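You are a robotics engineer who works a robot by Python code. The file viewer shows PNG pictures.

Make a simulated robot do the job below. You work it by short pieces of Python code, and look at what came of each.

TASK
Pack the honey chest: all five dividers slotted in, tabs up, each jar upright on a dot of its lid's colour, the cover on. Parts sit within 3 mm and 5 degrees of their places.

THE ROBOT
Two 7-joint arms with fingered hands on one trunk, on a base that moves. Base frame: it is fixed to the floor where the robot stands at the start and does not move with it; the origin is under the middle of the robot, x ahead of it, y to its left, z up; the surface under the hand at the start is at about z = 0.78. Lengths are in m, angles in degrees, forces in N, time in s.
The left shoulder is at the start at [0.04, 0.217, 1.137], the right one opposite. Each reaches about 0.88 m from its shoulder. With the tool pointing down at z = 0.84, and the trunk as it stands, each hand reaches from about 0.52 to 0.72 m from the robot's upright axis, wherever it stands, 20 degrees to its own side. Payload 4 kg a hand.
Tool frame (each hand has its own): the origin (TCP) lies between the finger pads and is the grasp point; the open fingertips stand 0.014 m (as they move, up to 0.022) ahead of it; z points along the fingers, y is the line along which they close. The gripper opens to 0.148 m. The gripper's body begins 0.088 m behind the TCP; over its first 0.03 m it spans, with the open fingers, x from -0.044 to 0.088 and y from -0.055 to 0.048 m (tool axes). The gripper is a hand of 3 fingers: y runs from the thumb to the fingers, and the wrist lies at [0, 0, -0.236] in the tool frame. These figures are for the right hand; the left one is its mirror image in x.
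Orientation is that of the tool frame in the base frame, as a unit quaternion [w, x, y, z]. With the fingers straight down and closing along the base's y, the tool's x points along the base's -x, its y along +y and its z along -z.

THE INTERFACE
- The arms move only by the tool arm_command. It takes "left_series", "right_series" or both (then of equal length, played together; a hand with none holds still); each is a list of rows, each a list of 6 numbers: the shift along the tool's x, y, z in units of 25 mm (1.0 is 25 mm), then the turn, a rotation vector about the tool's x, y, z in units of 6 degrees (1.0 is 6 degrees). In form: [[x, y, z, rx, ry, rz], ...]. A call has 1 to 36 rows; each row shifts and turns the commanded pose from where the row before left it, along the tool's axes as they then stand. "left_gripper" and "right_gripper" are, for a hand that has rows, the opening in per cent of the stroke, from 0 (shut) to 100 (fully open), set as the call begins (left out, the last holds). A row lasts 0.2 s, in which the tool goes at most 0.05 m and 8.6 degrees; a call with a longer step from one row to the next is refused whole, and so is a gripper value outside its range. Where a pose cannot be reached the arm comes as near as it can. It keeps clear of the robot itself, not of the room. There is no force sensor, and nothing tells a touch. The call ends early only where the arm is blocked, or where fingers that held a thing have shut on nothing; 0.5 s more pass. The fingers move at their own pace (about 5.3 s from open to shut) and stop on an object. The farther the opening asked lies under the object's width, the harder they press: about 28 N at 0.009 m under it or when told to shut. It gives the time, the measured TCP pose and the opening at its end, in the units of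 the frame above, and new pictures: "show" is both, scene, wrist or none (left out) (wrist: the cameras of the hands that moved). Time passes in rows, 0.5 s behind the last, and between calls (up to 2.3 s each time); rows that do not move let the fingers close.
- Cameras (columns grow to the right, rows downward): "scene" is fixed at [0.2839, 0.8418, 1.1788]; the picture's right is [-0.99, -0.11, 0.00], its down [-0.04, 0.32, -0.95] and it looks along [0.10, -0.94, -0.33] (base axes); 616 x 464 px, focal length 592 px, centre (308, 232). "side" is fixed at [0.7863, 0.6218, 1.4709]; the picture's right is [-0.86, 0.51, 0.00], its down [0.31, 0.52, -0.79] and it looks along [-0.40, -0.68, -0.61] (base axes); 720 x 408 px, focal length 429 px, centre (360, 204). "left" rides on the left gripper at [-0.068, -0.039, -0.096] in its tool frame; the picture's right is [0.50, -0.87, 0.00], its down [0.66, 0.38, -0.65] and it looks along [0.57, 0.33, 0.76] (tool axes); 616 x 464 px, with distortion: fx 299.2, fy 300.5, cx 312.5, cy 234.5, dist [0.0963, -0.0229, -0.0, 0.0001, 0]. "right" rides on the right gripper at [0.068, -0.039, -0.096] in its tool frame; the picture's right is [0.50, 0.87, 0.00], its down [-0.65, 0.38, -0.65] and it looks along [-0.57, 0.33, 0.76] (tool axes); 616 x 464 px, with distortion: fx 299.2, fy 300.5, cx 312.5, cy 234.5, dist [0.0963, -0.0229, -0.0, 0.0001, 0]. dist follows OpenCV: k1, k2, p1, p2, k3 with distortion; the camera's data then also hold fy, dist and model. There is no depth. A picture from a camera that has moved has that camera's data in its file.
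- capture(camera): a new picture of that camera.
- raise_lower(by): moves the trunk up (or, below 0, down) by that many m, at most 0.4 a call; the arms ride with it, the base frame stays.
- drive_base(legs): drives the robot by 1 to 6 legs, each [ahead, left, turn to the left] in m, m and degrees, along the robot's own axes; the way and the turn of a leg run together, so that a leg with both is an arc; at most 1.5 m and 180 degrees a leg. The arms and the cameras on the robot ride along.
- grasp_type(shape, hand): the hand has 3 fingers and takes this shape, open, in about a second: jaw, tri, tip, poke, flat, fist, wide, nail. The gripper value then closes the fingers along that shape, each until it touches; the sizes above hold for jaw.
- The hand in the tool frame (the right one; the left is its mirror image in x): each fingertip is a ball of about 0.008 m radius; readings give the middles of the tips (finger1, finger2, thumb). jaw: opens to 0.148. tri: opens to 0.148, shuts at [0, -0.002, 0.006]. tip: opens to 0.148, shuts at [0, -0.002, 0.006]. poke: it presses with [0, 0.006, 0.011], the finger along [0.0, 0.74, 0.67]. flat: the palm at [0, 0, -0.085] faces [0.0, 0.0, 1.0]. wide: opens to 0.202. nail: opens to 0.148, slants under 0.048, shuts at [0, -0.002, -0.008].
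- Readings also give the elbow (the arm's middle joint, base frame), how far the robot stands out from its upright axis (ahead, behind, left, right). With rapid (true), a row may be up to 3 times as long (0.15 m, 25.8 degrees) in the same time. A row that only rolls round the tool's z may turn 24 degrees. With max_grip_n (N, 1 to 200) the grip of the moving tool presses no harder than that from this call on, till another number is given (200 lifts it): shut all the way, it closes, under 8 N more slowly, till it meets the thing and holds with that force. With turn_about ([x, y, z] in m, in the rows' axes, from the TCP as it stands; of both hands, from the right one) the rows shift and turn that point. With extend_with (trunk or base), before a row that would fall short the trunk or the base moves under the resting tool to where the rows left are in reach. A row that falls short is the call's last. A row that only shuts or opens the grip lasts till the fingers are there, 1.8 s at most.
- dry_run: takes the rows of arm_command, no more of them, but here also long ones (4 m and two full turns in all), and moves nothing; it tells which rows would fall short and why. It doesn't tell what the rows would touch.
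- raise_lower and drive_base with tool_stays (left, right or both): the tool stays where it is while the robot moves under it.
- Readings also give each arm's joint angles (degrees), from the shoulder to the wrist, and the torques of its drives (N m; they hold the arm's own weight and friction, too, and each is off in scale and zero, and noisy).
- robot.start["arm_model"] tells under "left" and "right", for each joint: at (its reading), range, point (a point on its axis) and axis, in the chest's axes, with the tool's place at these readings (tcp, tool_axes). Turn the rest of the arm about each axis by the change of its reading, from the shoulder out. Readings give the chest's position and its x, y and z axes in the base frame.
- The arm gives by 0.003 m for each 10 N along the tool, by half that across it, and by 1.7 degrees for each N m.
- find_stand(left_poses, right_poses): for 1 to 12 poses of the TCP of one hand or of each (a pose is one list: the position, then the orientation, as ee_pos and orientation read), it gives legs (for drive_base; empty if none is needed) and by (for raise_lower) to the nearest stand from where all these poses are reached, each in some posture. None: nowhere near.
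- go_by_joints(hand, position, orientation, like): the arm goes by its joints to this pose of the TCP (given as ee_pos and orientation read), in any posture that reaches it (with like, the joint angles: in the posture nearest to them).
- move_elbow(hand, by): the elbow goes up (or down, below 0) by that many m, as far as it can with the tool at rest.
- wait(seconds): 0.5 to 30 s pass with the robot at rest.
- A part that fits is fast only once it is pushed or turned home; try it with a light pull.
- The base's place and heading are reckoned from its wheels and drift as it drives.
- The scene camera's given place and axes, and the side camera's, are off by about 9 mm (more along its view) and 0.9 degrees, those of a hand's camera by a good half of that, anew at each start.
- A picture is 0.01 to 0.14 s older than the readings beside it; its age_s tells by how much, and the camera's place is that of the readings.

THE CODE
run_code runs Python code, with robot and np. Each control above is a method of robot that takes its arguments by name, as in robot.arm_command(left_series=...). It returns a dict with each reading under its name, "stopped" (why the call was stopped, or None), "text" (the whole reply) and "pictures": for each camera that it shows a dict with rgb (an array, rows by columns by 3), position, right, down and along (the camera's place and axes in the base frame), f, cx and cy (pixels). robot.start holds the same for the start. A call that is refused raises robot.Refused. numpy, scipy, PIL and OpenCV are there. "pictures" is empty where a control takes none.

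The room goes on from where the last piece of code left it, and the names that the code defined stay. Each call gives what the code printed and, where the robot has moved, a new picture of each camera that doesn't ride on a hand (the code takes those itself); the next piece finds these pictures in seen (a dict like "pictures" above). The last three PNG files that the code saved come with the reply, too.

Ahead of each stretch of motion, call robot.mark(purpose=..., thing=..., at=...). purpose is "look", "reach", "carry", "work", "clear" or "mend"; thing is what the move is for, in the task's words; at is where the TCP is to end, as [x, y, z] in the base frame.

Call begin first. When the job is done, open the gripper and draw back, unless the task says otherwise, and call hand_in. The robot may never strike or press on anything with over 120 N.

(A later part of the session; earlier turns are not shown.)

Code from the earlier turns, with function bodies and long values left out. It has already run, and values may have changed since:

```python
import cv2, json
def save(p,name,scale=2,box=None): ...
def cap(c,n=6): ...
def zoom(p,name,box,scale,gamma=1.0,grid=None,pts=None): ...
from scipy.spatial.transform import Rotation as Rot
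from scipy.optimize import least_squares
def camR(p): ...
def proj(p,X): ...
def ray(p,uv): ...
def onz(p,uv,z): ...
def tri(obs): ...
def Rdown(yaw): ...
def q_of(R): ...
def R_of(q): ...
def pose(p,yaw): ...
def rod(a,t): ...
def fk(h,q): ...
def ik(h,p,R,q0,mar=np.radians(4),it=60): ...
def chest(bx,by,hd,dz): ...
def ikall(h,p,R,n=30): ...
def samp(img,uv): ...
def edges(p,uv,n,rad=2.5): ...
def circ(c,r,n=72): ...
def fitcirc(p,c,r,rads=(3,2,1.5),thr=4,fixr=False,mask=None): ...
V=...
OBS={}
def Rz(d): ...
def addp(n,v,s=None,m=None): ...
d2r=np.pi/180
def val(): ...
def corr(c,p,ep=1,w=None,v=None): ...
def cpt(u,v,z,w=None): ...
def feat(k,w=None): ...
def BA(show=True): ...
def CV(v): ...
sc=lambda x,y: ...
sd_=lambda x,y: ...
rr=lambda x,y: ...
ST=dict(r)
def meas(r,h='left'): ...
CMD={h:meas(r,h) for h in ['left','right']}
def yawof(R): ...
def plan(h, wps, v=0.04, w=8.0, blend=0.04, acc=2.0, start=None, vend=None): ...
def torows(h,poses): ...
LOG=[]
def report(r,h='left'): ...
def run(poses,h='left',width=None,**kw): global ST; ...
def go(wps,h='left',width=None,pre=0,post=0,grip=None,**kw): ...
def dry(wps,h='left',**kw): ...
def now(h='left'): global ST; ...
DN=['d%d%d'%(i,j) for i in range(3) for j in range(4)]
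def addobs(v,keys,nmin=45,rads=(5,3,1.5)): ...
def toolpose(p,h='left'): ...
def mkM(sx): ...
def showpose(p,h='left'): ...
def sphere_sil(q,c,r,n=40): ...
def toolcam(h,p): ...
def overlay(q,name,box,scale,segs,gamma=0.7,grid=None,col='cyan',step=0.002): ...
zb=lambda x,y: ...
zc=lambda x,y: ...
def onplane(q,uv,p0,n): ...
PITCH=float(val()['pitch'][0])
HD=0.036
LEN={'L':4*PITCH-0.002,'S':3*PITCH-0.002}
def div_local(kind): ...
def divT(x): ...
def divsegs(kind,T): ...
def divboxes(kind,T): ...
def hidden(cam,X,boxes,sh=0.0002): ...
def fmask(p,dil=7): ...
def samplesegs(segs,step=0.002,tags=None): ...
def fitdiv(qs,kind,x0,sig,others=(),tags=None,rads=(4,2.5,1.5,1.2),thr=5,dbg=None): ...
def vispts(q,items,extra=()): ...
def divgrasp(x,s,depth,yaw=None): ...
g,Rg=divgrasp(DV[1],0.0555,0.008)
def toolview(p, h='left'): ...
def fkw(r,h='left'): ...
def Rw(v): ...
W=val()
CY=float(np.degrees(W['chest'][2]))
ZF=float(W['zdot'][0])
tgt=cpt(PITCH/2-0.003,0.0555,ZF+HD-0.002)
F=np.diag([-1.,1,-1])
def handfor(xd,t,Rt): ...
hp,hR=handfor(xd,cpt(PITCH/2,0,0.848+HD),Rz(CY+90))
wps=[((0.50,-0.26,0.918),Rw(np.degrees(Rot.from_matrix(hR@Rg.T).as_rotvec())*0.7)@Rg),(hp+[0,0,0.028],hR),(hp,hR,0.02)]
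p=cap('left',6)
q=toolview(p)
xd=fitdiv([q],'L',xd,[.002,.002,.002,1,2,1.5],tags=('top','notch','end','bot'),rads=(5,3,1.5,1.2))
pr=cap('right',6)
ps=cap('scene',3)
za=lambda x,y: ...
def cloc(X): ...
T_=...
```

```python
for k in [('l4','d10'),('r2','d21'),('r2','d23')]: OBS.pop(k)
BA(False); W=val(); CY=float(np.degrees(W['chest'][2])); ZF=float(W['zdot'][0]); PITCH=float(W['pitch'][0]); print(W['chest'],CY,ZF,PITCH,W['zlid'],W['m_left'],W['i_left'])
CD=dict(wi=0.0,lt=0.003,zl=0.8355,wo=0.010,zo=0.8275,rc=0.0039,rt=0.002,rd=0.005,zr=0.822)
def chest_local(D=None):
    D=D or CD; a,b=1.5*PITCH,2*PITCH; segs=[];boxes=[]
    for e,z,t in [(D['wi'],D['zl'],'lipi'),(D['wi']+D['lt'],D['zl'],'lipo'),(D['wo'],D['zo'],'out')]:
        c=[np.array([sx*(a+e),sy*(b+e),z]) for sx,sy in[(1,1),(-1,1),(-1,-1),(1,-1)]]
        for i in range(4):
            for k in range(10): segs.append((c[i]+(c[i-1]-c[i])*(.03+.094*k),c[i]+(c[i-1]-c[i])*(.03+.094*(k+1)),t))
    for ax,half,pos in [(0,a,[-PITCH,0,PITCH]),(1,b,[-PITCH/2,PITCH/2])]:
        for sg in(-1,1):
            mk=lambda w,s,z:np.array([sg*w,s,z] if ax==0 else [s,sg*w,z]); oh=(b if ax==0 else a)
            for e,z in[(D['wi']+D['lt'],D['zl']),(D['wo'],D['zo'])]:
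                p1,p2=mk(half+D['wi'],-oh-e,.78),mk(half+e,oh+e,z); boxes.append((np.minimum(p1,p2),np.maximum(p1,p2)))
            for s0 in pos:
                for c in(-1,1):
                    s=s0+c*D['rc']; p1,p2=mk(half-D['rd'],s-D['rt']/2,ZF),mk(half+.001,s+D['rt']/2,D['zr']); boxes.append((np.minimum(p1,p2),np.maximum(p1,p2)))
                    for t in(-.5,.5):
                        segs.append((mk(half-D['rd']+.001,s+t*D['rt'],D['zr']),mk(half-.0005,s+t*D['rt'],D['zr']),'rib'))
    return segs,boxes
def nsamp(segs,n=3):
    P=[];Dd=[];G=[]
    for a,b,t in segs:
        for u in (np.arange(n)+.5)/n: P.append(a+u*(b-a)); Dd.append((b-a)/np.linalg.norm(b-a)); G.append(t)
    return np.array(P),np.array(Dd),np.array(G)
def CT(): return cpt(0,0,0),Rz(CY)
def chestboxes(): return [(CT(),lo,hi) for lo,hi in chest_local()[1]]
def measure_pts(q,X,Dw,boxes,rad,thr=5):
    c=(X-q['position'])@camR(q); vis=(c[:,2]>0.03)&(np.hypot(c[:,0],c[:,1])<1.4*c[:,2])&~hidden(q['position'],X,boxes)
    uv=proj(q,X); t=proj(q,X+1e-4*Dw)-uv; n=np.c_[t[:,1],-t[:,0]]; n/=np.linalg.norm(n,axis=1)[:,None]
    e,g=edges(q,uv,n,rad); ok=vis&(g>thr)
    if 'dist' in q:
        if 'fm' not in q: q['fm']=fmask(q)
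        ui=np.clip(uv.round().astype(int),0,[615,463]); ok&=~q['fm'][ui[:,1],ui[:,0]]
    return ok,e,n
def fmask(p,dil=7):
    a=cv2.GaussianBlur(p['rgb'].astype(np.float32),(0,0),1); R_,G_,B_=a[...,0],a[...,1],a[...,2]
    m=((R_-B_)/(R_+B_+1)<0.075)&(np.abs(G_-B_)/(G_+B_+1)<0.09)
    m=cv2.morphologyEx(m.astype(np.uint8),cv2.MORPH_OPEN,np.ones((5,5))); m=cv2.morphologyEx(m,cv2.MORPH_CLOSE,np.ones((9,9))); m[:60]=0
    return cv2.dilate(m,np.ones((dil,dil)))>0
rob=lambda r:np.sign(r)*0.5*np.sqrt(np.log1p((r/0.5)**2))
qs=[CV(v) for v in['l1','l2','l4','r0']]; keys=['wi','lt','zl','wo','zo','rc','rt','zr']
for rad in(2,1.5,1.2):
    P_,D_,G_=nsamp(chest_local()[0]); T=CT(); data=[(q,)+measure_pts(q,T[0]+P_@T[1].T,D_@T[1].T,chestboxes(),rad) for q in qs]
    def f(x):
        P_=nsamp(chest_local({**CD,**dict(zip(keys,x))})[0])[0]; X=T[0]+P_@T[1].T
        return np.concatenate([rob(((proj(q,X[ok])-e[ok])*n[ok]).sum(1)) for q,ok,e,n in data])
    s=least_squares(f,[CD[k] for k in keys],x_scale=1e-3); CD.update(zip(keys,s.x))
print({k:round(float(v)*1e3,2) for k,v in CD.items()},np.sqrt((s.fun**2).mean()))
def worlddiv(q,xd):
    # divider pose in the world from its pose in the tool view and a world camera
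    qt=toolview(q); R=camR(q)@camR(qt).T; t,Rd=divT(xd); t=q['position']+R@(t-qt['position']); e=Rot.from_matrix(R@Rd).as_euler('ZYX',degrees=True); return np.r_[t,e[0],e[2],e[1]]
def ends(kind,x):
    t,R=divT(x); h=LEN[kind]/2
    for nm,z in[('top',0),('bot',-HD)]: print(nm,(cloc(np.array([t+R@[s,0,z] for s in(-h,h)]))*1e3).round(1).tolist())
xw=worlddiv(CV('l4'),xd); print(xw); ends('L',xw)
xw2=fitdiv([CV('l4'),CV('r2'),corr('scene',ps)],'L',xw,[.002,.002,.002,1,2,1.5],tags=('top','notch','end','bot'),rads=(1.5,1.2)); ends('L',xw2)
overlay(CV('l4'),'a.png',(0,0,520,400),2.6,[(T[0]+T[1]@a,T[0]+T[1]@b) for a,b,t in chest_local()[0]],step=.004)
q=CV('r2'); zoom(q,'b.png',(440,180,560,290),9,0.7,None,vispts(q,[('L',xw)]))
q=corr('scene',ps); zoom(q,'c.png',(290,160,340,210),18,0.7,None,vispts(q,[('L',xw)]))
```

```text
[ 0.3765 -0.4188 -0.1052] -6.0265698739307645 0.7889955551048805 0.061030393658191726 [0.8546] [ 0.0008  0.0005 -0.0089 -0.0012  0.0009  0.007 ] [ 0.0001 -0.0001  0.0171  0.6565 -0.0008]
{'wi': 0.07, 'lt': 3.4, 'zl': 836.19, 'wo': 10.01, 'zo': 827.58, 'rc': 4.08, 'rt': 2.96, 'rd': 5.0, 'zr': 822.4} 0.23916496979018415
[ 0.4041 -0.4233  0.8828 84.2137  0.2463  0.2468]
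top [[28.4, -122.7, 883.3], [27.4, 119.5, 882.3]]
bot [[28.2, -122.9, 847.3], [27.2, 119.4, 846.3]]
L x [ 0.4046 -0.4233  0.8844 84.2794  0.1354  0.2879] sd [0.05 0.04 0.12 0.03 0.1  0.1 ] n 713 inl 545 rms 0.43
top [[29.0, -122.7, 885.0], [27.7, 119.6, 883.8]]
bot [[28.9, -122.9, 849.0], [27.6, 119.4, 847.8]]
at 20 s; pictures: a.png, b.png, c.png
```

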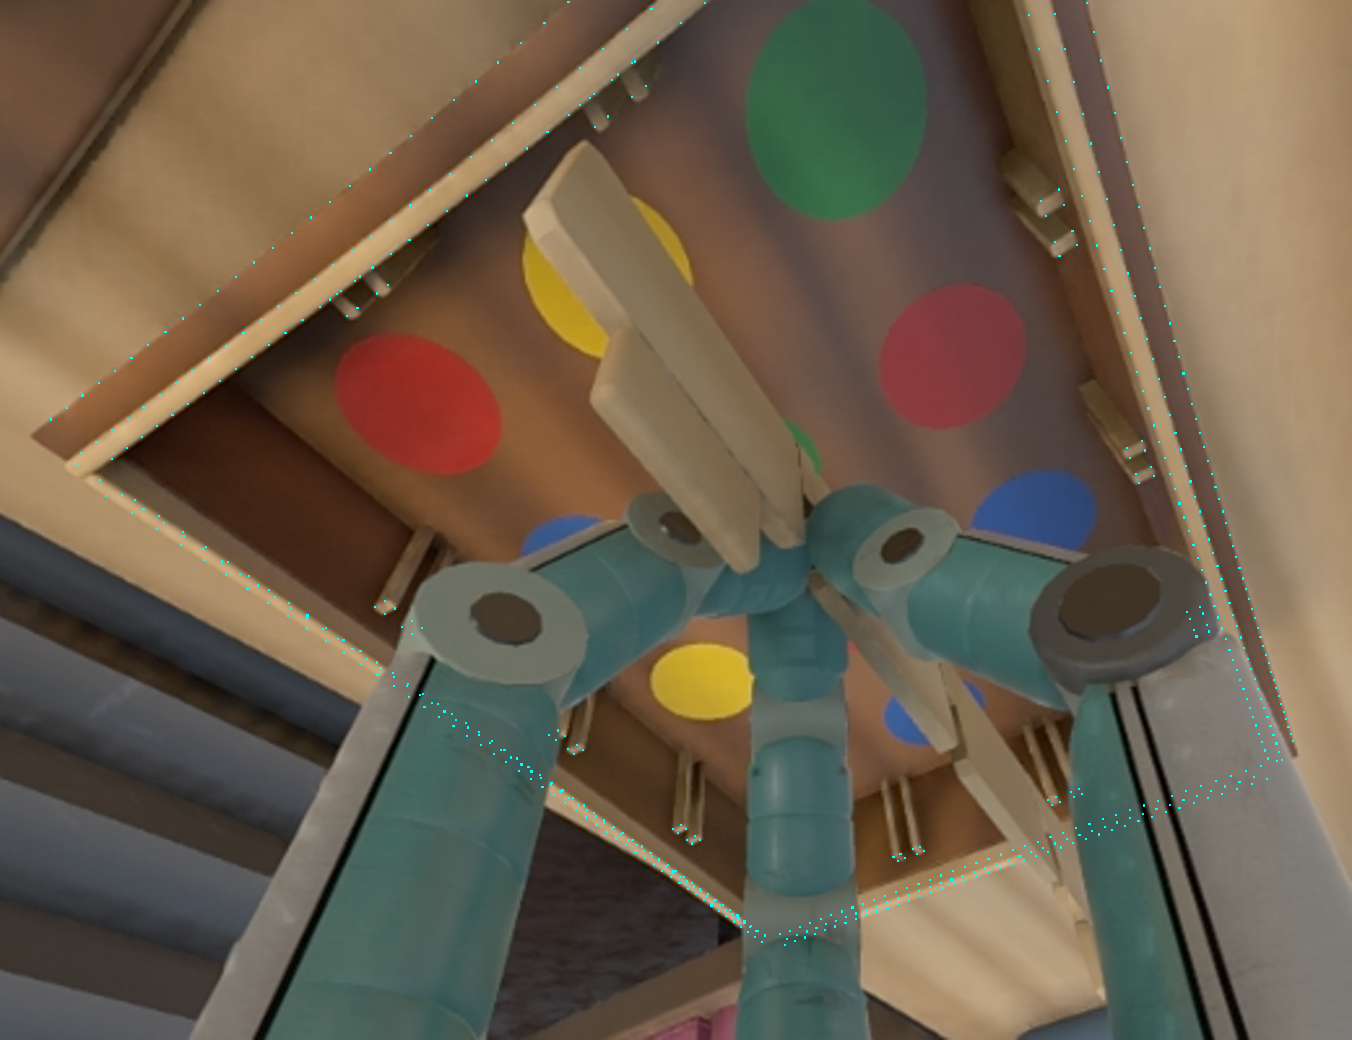

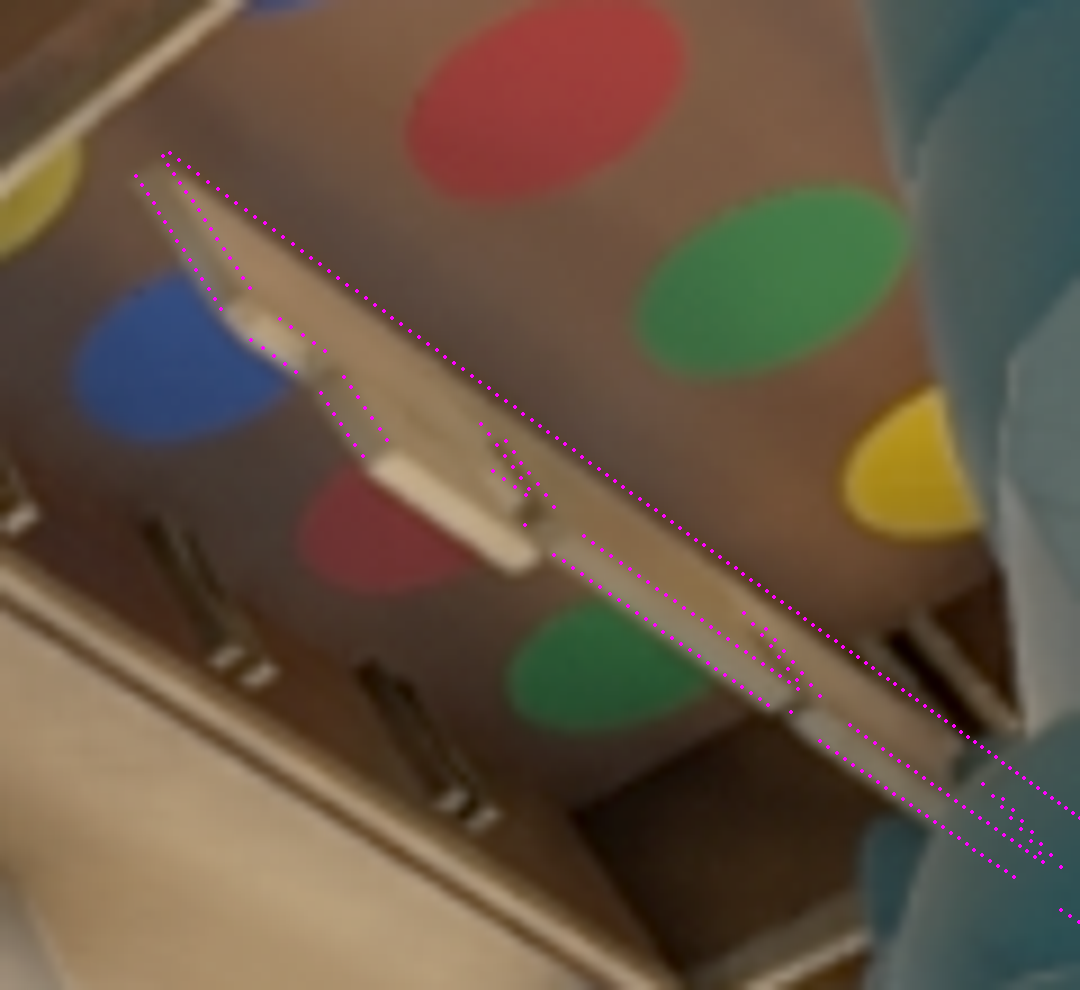

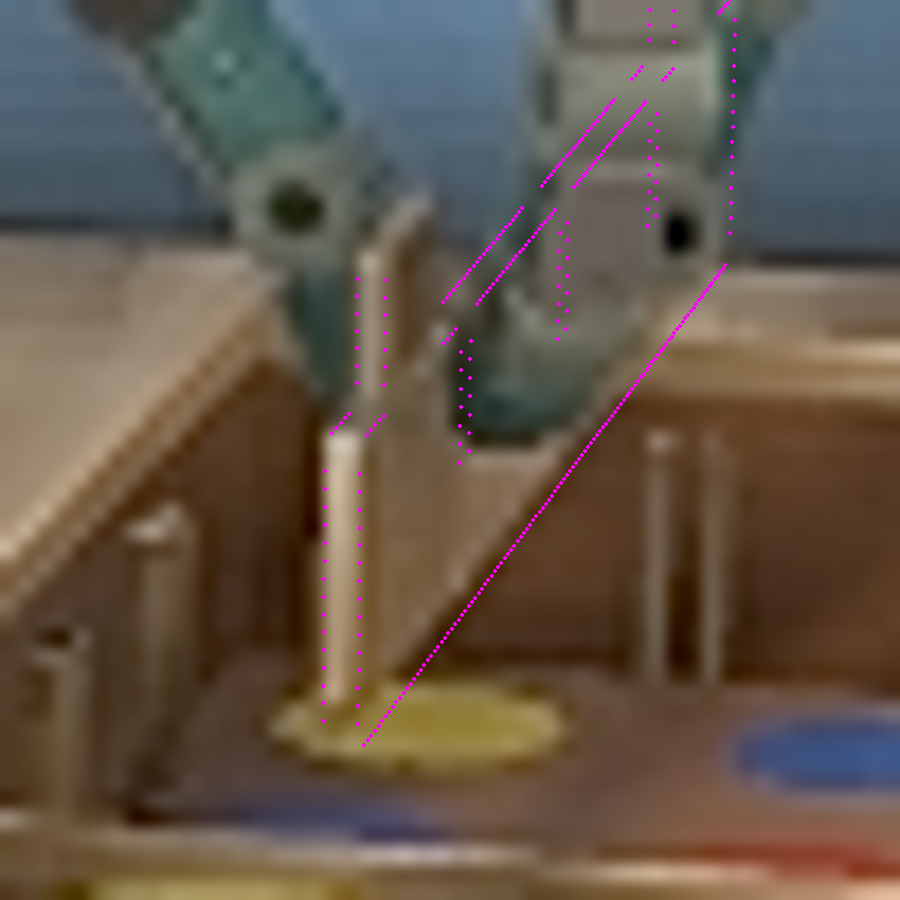

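```python
qs=[CV('l4'),CV('r2'),corr('scene',ps)]
for HD in [0.031,0.032,0.033,0.034,0.035]:
    print('HD',HD)
    x1=fitdiv(qs[:1],'L',xw,[.002,.002,.002,1,2,1.5],tags=('top','notch','end','bot'),rads=(2,1.5,1.2)); ends('L',x1)
    x2=fitdiv(qs,'L',x1,[.002,.002,.002,1,2,1.5],tags=('top','notch','end','bot'),rads=(1.5,1.2)); ends('L',x2)
```

```text
HD 0.031
L x [ 0.4038 -0.4233  0.882  84.107  -2.078  -0.1429] sd [0.09 0.04 0.28 0.07 0.12 0.21] n 213 inl 202 rms 0.25
top [[27.9, -122.8, 881.7], [27.3, 119.5, 882.3]]
bot [[29.0, -122.7, 850.7], [28.4, 119.5, 851.3]]
L x [ 0.4038 -0.4233  0.8817 84.239  -1.8652  0.2569] sd [0.05 0.04 0.12 0.03 0.11 0.1 ] n 694 inl 482 rms 0.48
top [[28.1, -122.8, 882.3], [27.0, 119.5, 881.2]]
bot [[29.1, -122.9, 851.3], [28.0, 119.3, 850.2]]
HD 0.032
L x [ 0.4038 -0.4234  0.8821 84.1389 -1.5639 -0.0362] sd [0.09 0.05 0.27 0.06 0.12 0.21] n 215 inl 202 rms 0.24
top [[28.0, -122.8, 882.0], [27.3, 119.5, 882.2]]
bot [[28.8, -122.8, 850.0], [28.1, 119.5, 850.2]]
L x [ 0.404  -0.4233  0.8824 84.2573 -1.3092  0.3226] sd [0.04 0.04 0.11 0.03 0.1  0.1 ] n 690 inl 527 rms 0.43
top [[28.4, -122.7, 883.1], [27.2, 119.5, 881.7]]
bot [[29.1, -122.9, 851.1], [27.9, 119.3, 849.7]]
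HD 0.033
L x [ 0.4039 -0.4234  0.8823 84.1696 -1.0771  0.0677] sd [0.09 0.05 0.26 0.06 0.11 0.2 ] n 220 inl 207 rms 0.22
top [[28.1, -122.8, 882.4], [27.3, 119.5, 882.1]]
bot [[28.7, -122.8, 849.4], [27.9, 119.4, 849.2]]
L x [ 0.4042 -0.4233  0.883  84.2695 -0.8738  0.3509] sd [0.04 0.04 0.11 0.03 0.09 0.09] n 700 inl 568 rms 0.38
top [[28.6, -122.7, 883.7], [27.3, 119.5, 882.2]]
bot [[29.1, -122.9, 850.7], [27.8, 119.3, 849.2]]
HD 0.034
L x [ 0.4039 -0.4234  0.8825 84.1994 -0.5925  0.1651] sd [0.09 0.05 0.26 0.06 0.11 0.2 ] n 218 inl 207 rms 0.23
top [[28.2, -122.8, 882.8], [27.3, 119.4, 882.1]]
bot [[28.6, -122.9, 848.8], [27.6, 119.4, 848.1]]
L x [ 0.4043 -0.4233  0.8835 84.2667 -0.52    0.3347] sd [0.04 0.04 0.1  0.03 0.09 0.09] n 700 inl 571 rms 0.36
top [[28.7, -122.7, 884.2], [27.4, 119.5, 882.8]]
bot [[29.0, -122.9, 850.2], [27.8, 119.3, 848.8]]
HD 0.035
L x [ 0.404  -0.4234  0.8827 84.207  -0.1584  0.1907] sd [0.09 0.05 0.27 0.06 0.1  0.19] n 222 inl 208 rms 0.24
top [[28.3, -122.8, 883.1], [27.3, 119.4, 882.2]]
bot [[28.4, -122.9, 848.1], [27.4, 119.3, 847.2]]
L x [ 0.4044 -0.4233  0.8839 84.2761 -0.1706  0.3266] sd [0.04 0.04 0.11 0.03 0.09 0.09] n 714 inl 565 rms 0.39
top [[28.8, -122.7, 884.6], [27.6, 119.6, 883.2]]
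bot [[28.9, -122.9, 849.6], [27.7, 119.4, 848.2]]
at 20 s; pictures: none, as the robot has not moved
```

```python
HD=0.034; RD=0.01888
IN=[]   # dividers in the chest: (kind, pose)
JIN={}  # jars in the chest
def jarboxes():
    out=[]
    for c in JIN.values():
        for a in(0,30,60):
            out.append(((np.array([c[0],c[1],0]),Rz(a)),np.array([-.0195,-.0195,.78]),np.array([.0195,.0195,.838])))
            out.append(((np.array([c[0],c[1],0]),Rz(a)),np.array([-.016,-.016,.78]),np.array([.016,.016,.858])))
    return out
def movecam(q,x,c0):
    q2=dict(q); dR=Rot.from_rotvec(x[3:]).as_matrix(); q2['position']=c0+x[:3]+dR@(q['position']-c0)
    for k in('right','down','along'): q2[k]=dR@q[k]
    return q2
def fitcam(q,boxes=(),sig=(.0012,.2),rads=(4,2.5,1.5,1.2),quiet=False):
    P_,D_,G_=nsamp(chest_local()[0]); T=CT(); X=T[0]+P_@T[1].T; Dw=D_@T[1].T; wt=np.full(len(X),.6)
    for k in DN:
        c=circ(feat(k),RD,36); d=np.roll(c,-1,0)-np.roll(c,1,0); X=np.r_[X,c]; Dw=np.r_[Dw,d/np.linalg.norm(d,axis=1)[:,None]]; wt=np.r_[wt,np.ones(36)]
    fat=lambda B:[(T,lo-.001,hi+.001) for T,lo,hi in B]
    bx=chestboxes()+fat(list(boxes)+sum([divboxes(k,divT(x)) for k,x in IN],[])+jarboxes())
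    if 'dist' in q and 'fm' not in q: q['fm']=fmask(q)
    c0=q['position']+camR(q)[:,2]*0.132; x=np.zeros(6); sg=np.array([sig[0]]*3+[sig[1]*d2r]*3)
    for rad in rads:
        ok,e,n=measure_pts(movecam(q,x,c0),X,Dw,bx,rad)
        f=lambda x:((proj(movecam(q,x,c0),X[ok])-e[ok])*n[ok]).sum(1)
        s=least_squares(lambda x:np.r_[rob(f(x))*wt[ok]/0.4,x/sg],x,x_scale=sg); x=s.x
    res=f(x)
    if not quiet: print('cam shift mm',(x[:3]*1e3).round(2),'deg',np.degrees(x[3:]).round(2),'n',len(res),'inl',int((abs(res)<.6).sum()),'rms %.2f'%np.sqrt((res[abs(res)<1]**2).mean()))
    return movecam(q,x,c0)
def status(kind,n=3,pic=True,box=(120,0,500,400),tags=('top','notch','end','bot')):
    global xd,p,qw
    p=cap('left',n); showpose(p)
    xd=fitdiv([toolview(p)],kind,xd,[.002,.002,.001,1,2,1.],tags=tags,rads=(4,2.5,1.5,1.2))
    qw=corr('left',p); qw=fitcam(qw,divboxes(kind,divT(worlddiv(qw,xd))))
    xw=worlddiv(qw,xd); ends(kind,xw)
    if pic: zoom(qw,'a.png',box,3,0.7,None,vispts(qw,[(kind,xw)],chestboxes())[::2])
    return xw
def servo(xw,t,Rt,gain_r=(1,1,1)):
    # new commanded pose that takes the held divider from xw to (t,Rt)
    t0,R0=divT(xw); rv=Rot.from_matrix(Rt@R0.T).as_rotvec()*gain_r; dR=Rot.from_rotvec(rv).as_matrix()
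    b0=t0+R0@[0,0,-HD]; b1=t+Rt@[0,0,-HD]
    return b1+dR@(CMD['left'][0]-b0),dR@CMD['left'][1]
xw=np.array([0.4041,-0.42335,0.883,84.23,-0.55,0.25])
hp,hR=servo(xw,cpt(PITCH/2,0,0.8265+HD),Rz(CY+90))
r=go([(hp+[0,0,0.014],hR,0.008),(hp,hR,0.008)],blend=0.004,post=1)
xw=status('L')
pr=cap('right',3); qr=fitcam(corr('right',pr),divboxes('L',divT(xw))); x2=fitdiv([qw,qr],'L',xw,[.002,.002,.002,1,2,1.5],chestboxes(),tags=('top','notch','end','bot'),rads=(1.5,1.2)); ends('L',x2)
```

```text
t 21.4 pos [ 0.4122 -0.3654  0.8634] err mm [-0.5 -0.1  4.2] deg [-0.36 -0.71  0.08] w 0.0023 stop None
   q [87.7, 9.8, -95.0, 102.3, -127.4, 100.6, 55.4] tq [14.97, -0.14, 3.11, -1.66, -0.56, -0.03, 0.03] trunk 1.1413
tool [ 0.4125 -0.3659  0.8623] err [-0.2 -0.7  3.1] [-0.09 -0.76 -0.  ]
L x [-0.0559 -0.0036 -0.0015  0.8759  2.9616 -3.891 ] sd [0.05 0.11 0.26 0.07 0.11 0.19] n 225 inl 214 rms 0.22
cam shift mm [-0.   -0.55 -0.1 ] deg [-0.05  0.12 -0.  ] n 445 inl 427 rms 0.26
top [[33.7, -121.2, 856.9], [32.6, 120.9, 867.6]]
bot [[33.6, -119.7, 823.0], [32.6, 122.3, 833.6]]
cam shift mm [ 0.04 -0.55 -0.33] deg [0.02 0.1  0.02] n 372 inl 368 rms 0.21
L x [ 0.4096 -0.4224  0.8627 84.1076  0.2177 -2.8647] sd [0.05 0.04 0.13 0.04 0.09 0.11] n 441 inl 420 rms 0.24
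top [[33.6, -121.1, 856.6], [33.0, 120.8, 868.7]]
bot [[33.5, -119.4, 822.6], [32.9, 122.5, 834.7]]
at 21 s; pictures: scene, side, a.png
```

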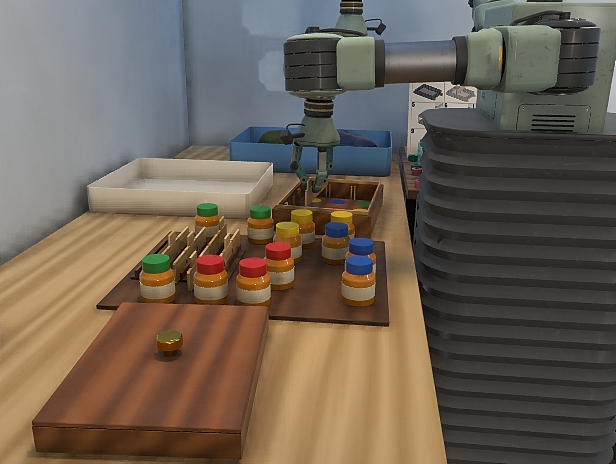

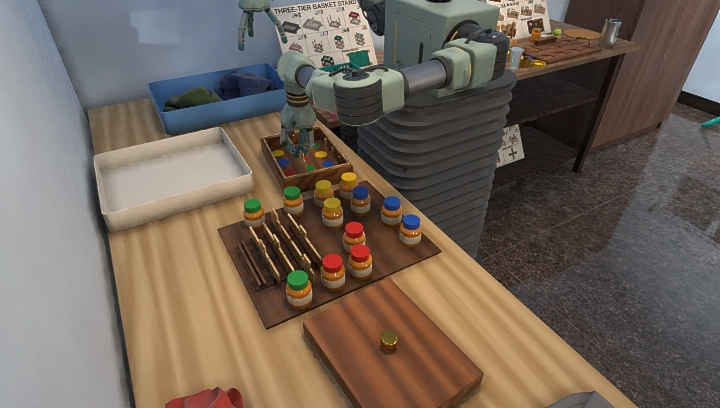

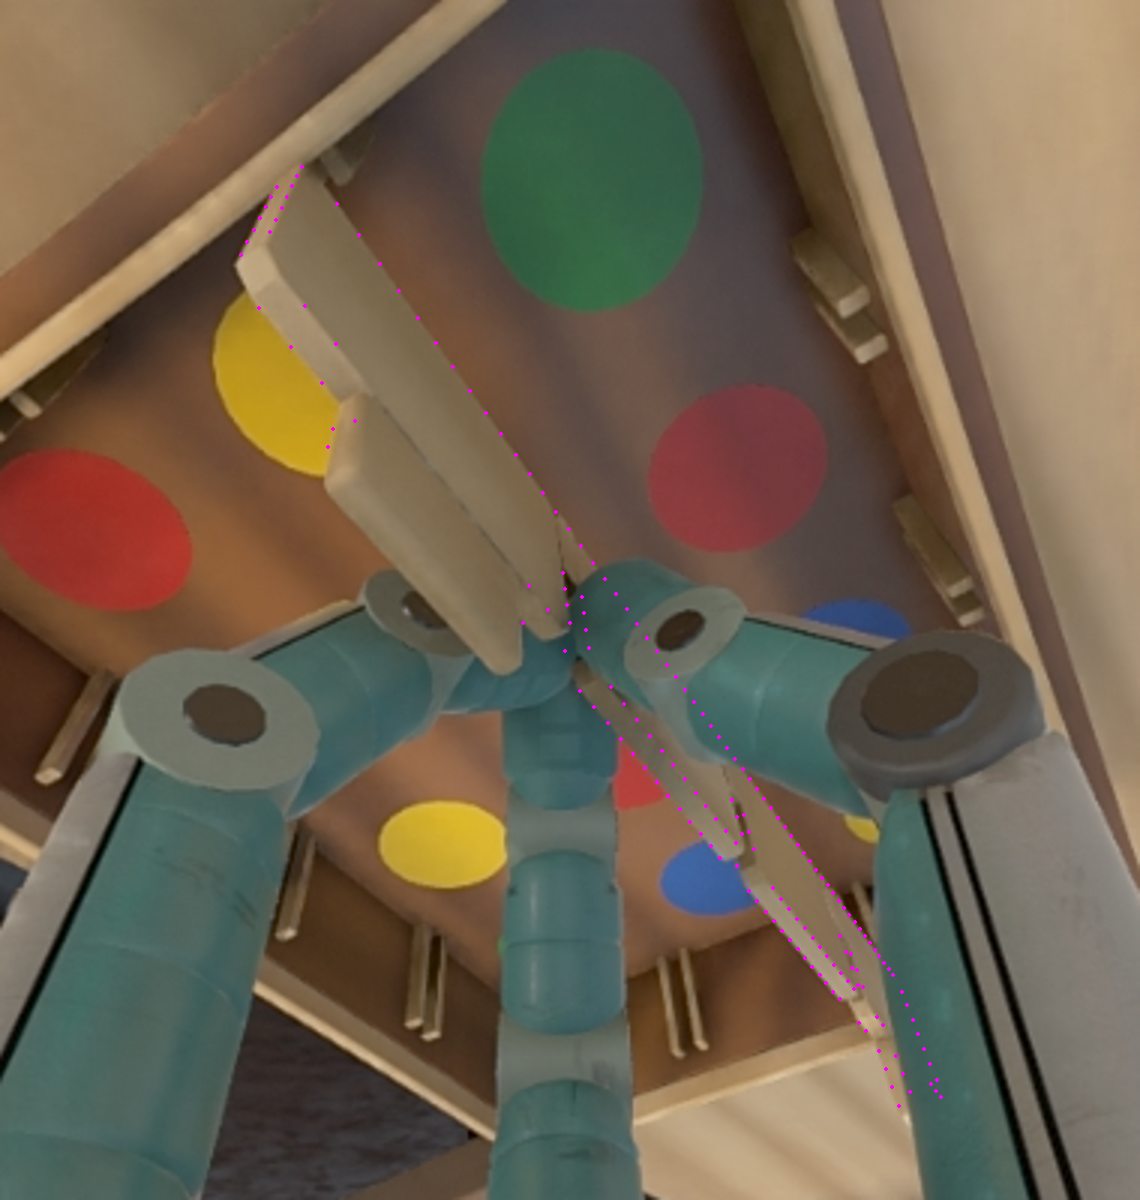

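```python
import re,ast
def cmdcheck(h='left'):
    t=robot.dry_run(**{h+'_series':[[0]*6]})['text']; tips=np.array(ast.literal_eval(t[t.index('[['):].strip()))
    d=(tips-(CMD[h][0]+np.array(ST[h+'_fingertips'])@CMD[h][1].T)); print((d*1e3).round(1).tolist(),(d.mean(0)*1e3).round(1)); return d.mean(0)
cmdcheck()
print(r['text'])
for c,rr_ in LOG: print(c[0],((np.array(rr_['left_ee_pos'])-c[0])*1e3).round(1),((fkw(rr_)-c[0])*1e3).round(1),rr_['chest position'])
zoom(qr,'b.png',(400,130,580,300),6,0.7)
```

```text
[[-1.5, -0.7, -0.2], [-1.1, -1.0, -0.6], [-0.9, -0.0, -0.5]] [-1.2 -0.6 -0.4]
time: 21.4
left_ee_pos: [0.4122, -0.3654, 0.8634]
left_orientation: [0.007, -0.664, 0.747, -0.028]
left_width: 0.0023
left_shape: jaw
left_fingertips: [[-0.0047, 0.0039, 0.0047], [0.0053, 0.0051, 0.0045], [0.0005, -0.0091, 0.0061]]
left_joint angles: [87.7, 9.8, -95.0, 102.3, -127.4, 100.6, 55.4]
left_joint torques: [14.97, -0.14, 3.11, -1.66, -0.56, -0.03, 0.03]
left_elbow: [0.3821, -0.0797, 1.1257]
right_ee_pos: [0.36, -0.7644, 1.0636]
right_orientation: [-0.001, 0.002, 1.0, 0.002]
right_width: 0.1478
right_shape: jaw
right_fingertips: [[0.0708, 0.0414, 0.0067], [-0.0713, 0.0417, 0.0056], [-0.0002, -0.0826, 0.0055]]
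right_joint angles: [-11.5, 133.8, 2.6, 107.1, -73.4, 81.5, 81.7]
right_joint torques: [8.41, 12.4, 6.25, -4.42, 0.05, -0.01, -0.04]
right_elbow: [0.0953, -0.8095, 1.386]
left joints allow a turn about the tool's z of: [240.0, -140.0]
trunk travel left (down, up): [-0.312, 0.193]
robot x, y, heading: [-0.0284, -0.3268, -0.4]
stands out: [0.498, 0.276, 0.301, 0.558]
chest position: [-0.0208, -0.3283, 1.1413]
chest axes: [[1.0, -0.0041, -0.0031], [0.0041, 1.0, 0.0019], [0.0031, -0.0019, 1.0]]
[ 0.51 -0.28  0.95] [-1.1  1.8  0.4] [-3.3  2.8  1.9] [-0.018, -0.3293, 1.1353]
[ 0.655 -0.077  0.875] [-1.4  3.1 -0.2] [-5.3  4.3  0.9] [-0.0196, -0.3274, 1.1343]
[ 0.6554 -0.0218  0.826 ] [ 2.5  0.1 -0.7] [-2.8  2.1  0.2] [-0.0196, -0.3269, 1.1347]
[ 0.6544 -0.0218  0.8265] [ 3.7  0.1 -1. ] [-1.4  3.1  0.8] [-0.0196, -0.3275, 1.1344]
[ 0.6555 -0.0218  0.826 ] [0.6 2.  0.9] [-2.3  2.2  3.2] [-0.0187, -0.3281, 1.1372]
[ 0.6542 -0.0218  0.826 ] [0.5 0.8 1.5] [-3.1  1.4  4. ] [-0.0182, -0.3278, 1.1371]
[ 0.6434 -0.0298  0.914 ] [-1.3  0.  -1.5] [-5.7  1.7  1.5] [-0.0187, -0.3278, 1.1371]
[ 0.4096 -0.3666  0.8814] [-3.3 -0.4 -0.3] [-6.6  1.6  1.7] [-0.0189, -0.3284, 1.1421]
[ 0.4127 -0.3653  0.8592] [-0.5 -0.1  4.2] [-4.8  1.4  5.8] [-0.0208, -0.3283, 1.1413]
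at 21 s; pictures: scene, side, b.png
```

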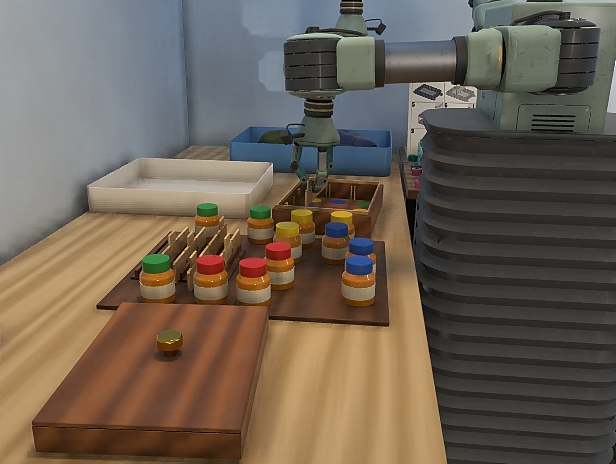

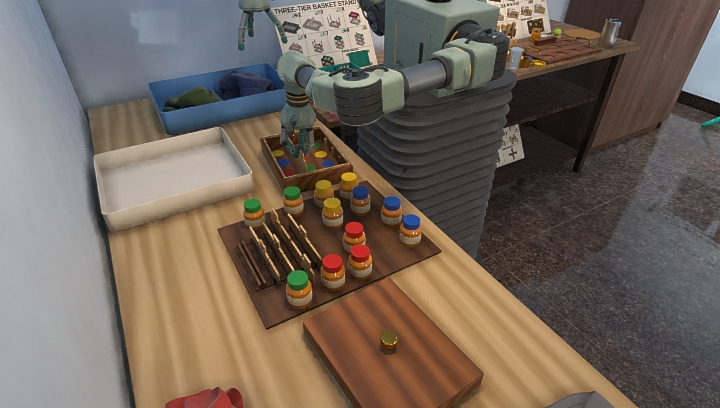

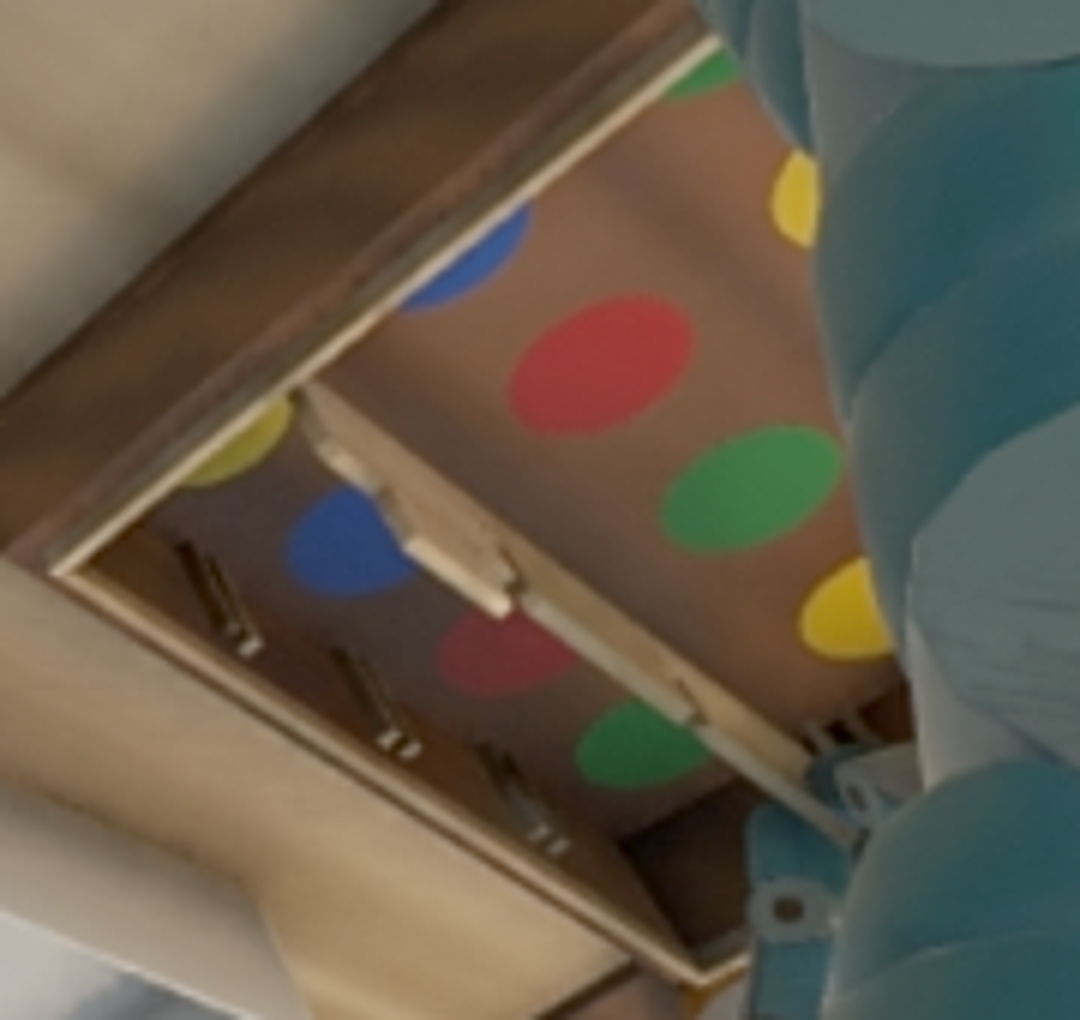

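```python
CMD['left']=(CMD['left'][0]+[-.0009,-.0004,-.0002],CMD['left'][1])
def cvec(u,v,z): return Rz(CY)@np.array([u,v,z])*1e-3
robot.mark(purpose='mend',thing='first long divider',at=(CMD['left'][0]+cvec(-2.7,-0.9,5.5)).tolist())
c0=CMD['left'][0]
r=run([(c0+cvec(-0.5,-0.3,4.5),CMD['left'][1]),(c0+cvec(-2.7,-0.9,5.5),CMD['left'][1])])
xw=status('L')
def right_check(kind,xw):
    global qr
    pr=cap('right',3); qr=fitcam(corr('right',pr),divboxes(kind,divT(xw))); x2=fitdiv([qw,qr],kind,xw,[.002,.002,.002,1,2,1.5],chestboxes()+sum([divboxes(k,divT(x)) for k,x in IN],[]),tags=('top','notch','end','bot'),rads=(1.5,1.2)); ends(kind,x2); return x2
x2=right_check('L',xw)
```

```text
t 22.3 pos [ 0.4102 -0.3658  0.864 ] err mm [ 1.2  0.5 -0.5] deg [-0.11 -0.64  0.08] w 0.0023 stop None
   q [88.0, 9.8, -94.9, 103.0, -127.3, 101.0, 56.0] tq [18.48, -1.04, 5.91, -0.28, -0.36, 0.03, 0.01] trunk 1.1414
tool [ 0.41   -0.3662  0.8655] err [1.  0.1 1. ] [-0.09 -0.53  0.15]
L x [-0.0557 -0.0035 -0.0005  0.8309  2.5925 -2.6352] sd [0.05 0.1  0.25 0.07 0.11 0.19] n 218 inl 212 rms 0.24
cam shift mm [-0.27 -0.04 -1.17] deg [ 0.04 -0.01 -0.06] n 442 inl 426 rms 0.25
top [[30.8, -121.1, 862.3], [29.8, 121.0, 868.0]]
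bot [[30.9, -120.3, 828.3], [29.9, 121.8, 834.0]]
cam shift mm [ 0.05 -0.45  0.08] deg [0.1  0.04 0.01] n 379 inl 376 rms 0.20
L x [ 0.407  -0.422   0.8659 84.1752 -0.0073 -1.4533] sd [0.05 0.04 0.14 0.03 0.09 0.12] n 440 inl 414 rms 0.25
top [[31.0, -121.1, 862.9], [30.2, 121.1, 869.0]]
bot [[31.0, -120.2, 828.9], [30.2, 122.0, 835.0]]
at 22 s; pictures: scene, side, a.png
```

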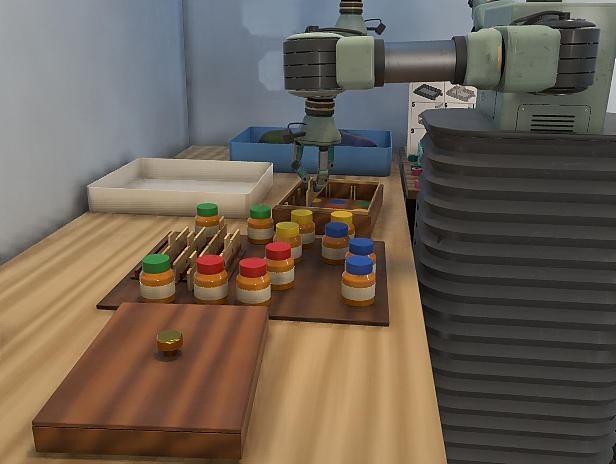

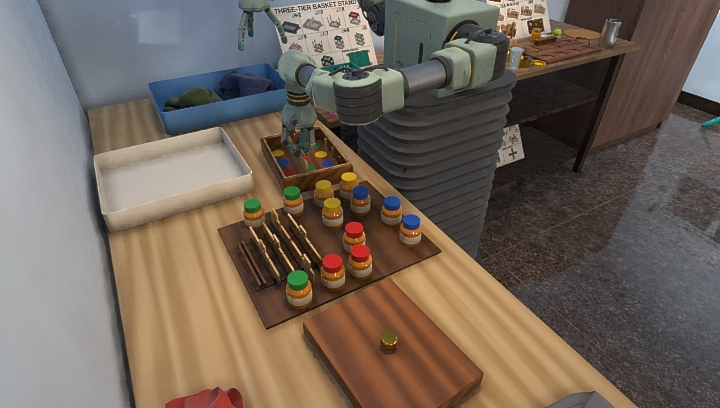

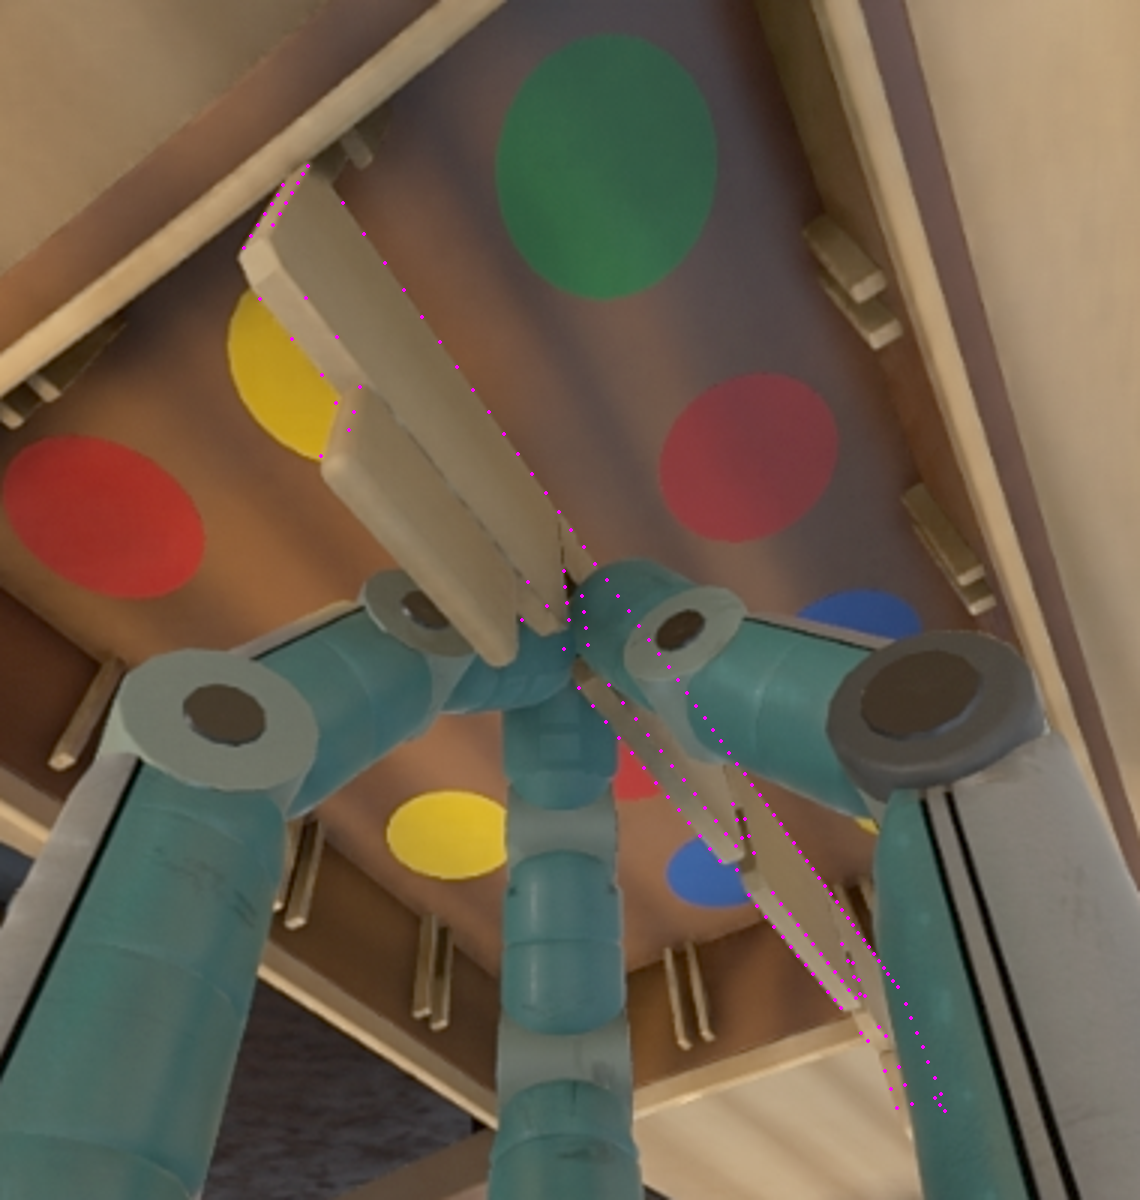

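```python
def shifts(L,width=None,**kw):
    c0,R=CMD['left']; return run([(c0+cvec(*x),R) for x in L],width=width,**kw)
robot.mark(purpose='carry',thing='first long divider',at=(CMD['left'][0]+cvec(0,-1,-43)).tolist())
r=shifts([(0.1,-1.2,0.3),(0.1,-1.2,-3),(0.1,-1.1,-7),(0.1,-1.0,-11),(0.1,-1.0,-15),(0.1,-1.0,-18)])
xw=status('L'); x2=right_check('L',xw)
```

```text
t 24.0 pos [ 0.4086 -0.3657  0.8467] err mm [-0.4  1.6  0.2] deg [-0.1  -0.48  0.08] w 0.0018 stop None
   q [86.2, 9.6, -95.9, 102.4, -128.7, 99.7, 56.5] tq [17.29, -1.07, 6.41, -0.54, -0.32, -0.37, 0.03] trunk 1.1415
tool [ 0.4095 -0.3669  0.8467] err [0.5 0.4 0.2] [-0.08 -0.55  0.06]
L x [-0.0543 -0.0039  0.0034  0.9174  2.6439  0.4624] sd [0.1  0.1  0.26 0.09 0.11 0.25] n 209 inl 196 rms 0.24
cam shift mm [ 0.06  0.1  -0.27] deg [-0.03  0.05  0.02] n 445 inl 421 rms 0.28
top [[30.8, -120.1, 855.0], [30.1, 122.0, 847.4]]
bot [[30.8, -121.2, 821.0], [30.1, 121.0, 813.4]]
cam shift mm [-0.12 -0.58  0.18] deg [0.09 0.02 0.01] n 376 inl 374 rms 0.19
L x [ 0.407  -0.4209  0.8514 84.178  -0.0325  1.9502] sd [0.05 0.07 0.14 0.04 0.1  0.13] n 409 inl 379 rms 0.26
top [[31.0, -120.0, 855.5], [30.1, 122.1, 847.3]]
bot [[31.0, -121.1, 821.5], [30.1, 121.0, 813.3]]
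at 24 s; pictures: scene, side, a.png
```

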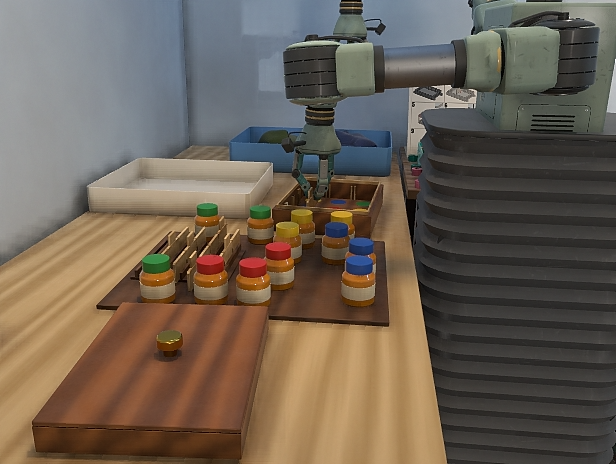

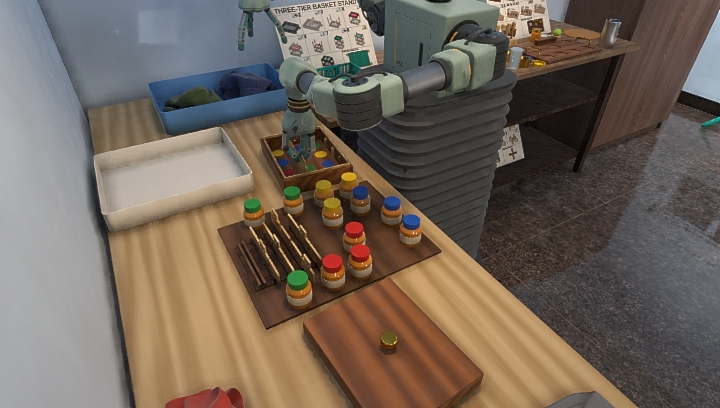

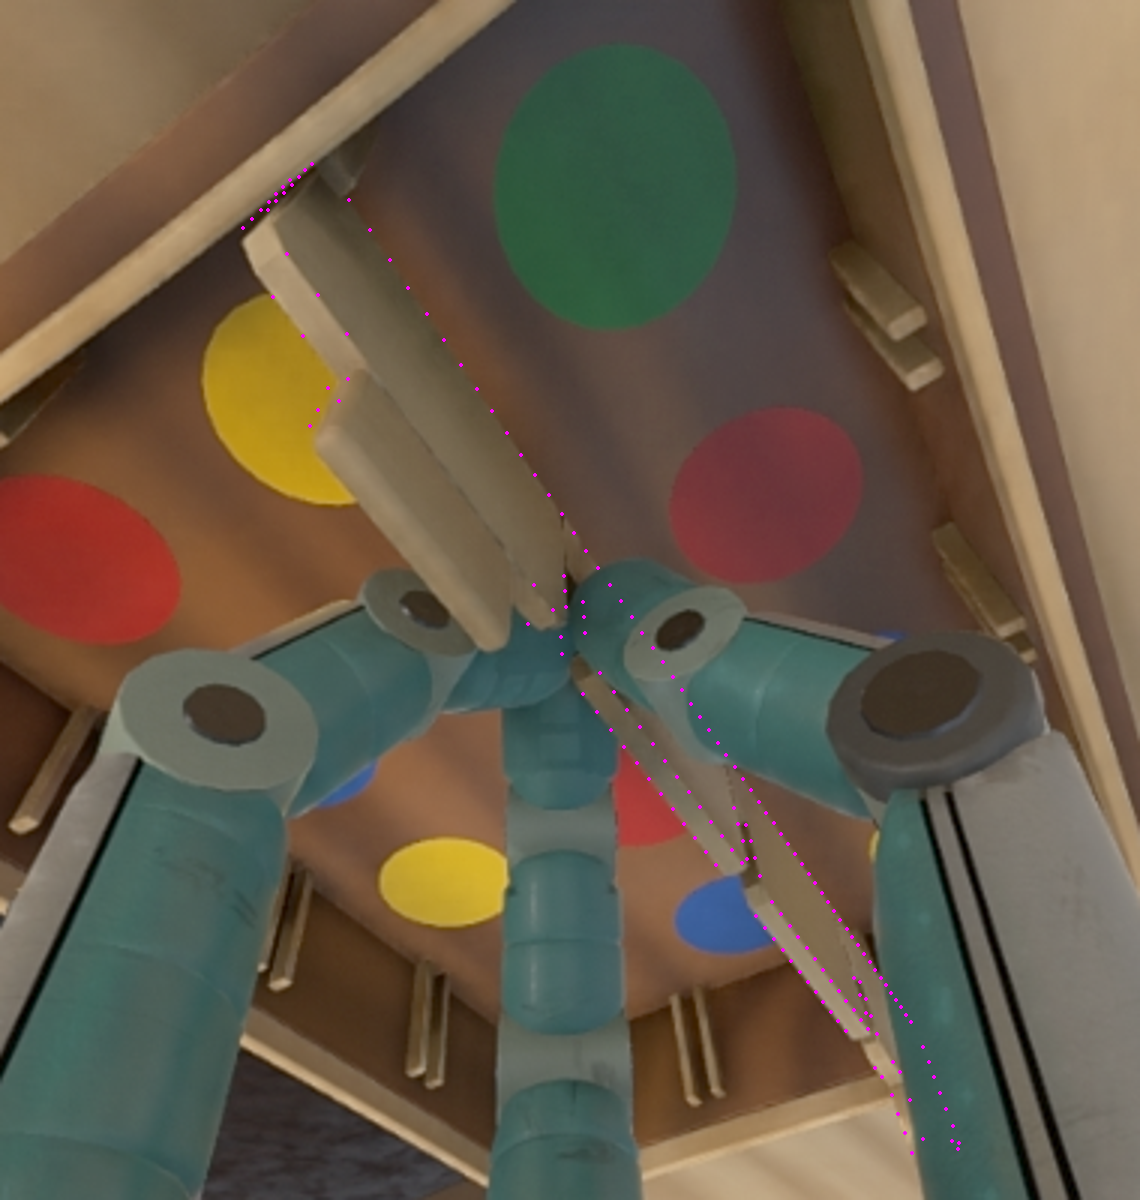

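```python
xd[0]=-0.0556
xw=status('L',n=8,tags=('top','notch','bot','tab')); x2=right_check('L',xw)
T=CT(); ribsegs=[]
for c in(-1,1):
    for t in(-.5,.5):
        for u0 in(PITCH/2,-PITCH/2):
            u=u0+c*CD['rc']+t*0.0026; ribsegs.append((cpt(u,-2*PITCH+.005,ZF),cpt(u,-2*PITCH+.005,CD['zr'])))
overlay(qw,'a.png',(330,290,440,400),11,ribsegs,step=.004)
s1=cap('side',4); zoom(s1,'b.png',(260,110,330,190),14,0.7)
s2=cap('scene',4); zoom(s2,'c.png',(290,160,360,215),16,0.7)
```

```text
tool [ 0.4095 -0.3669  0.8467] err [0.5 0.4 0.2] [-0.08 -0.55  0.06]
L x [-0.0551 -0.0038  0.003   1.003   2.5409  0.6975] sd [0.58 0.22 0.55 0.12 0.15 0.32] n 183 inl 178 rms 0.18
cam shift mm [ 0.06  0.11 -0.27] deg [-0.03  0.05  0.02] n 447 inl 425 rms 0.28
top [[30.8, -120.9, 855.1], [29.8, 121.2, 846.5]]
bot [[30.9, -122.1, 821.2], [29.9, 120.0, 812.5]]
cam shift mm [ 0.05 -0.59  0.11] deg [0.1  0.03 0.03] n 375 inl 372 rms 0.19
L x [ 0.4069 -0.4218  0.8513 84.1944 -0.0786  1.9718] sd [0.05 0.05 0.14 0.04 0.1  0.12] n 407 inl 382 rms 0.23
top [[30.9, -120.8, 855.5], [30.0, 121.3, 847.1]]
bot [[31.0, -122.0, 821.5], [30.1, 120.1, 813.1]]
at 24 s; pictures: a.png, b.png, c.png
```

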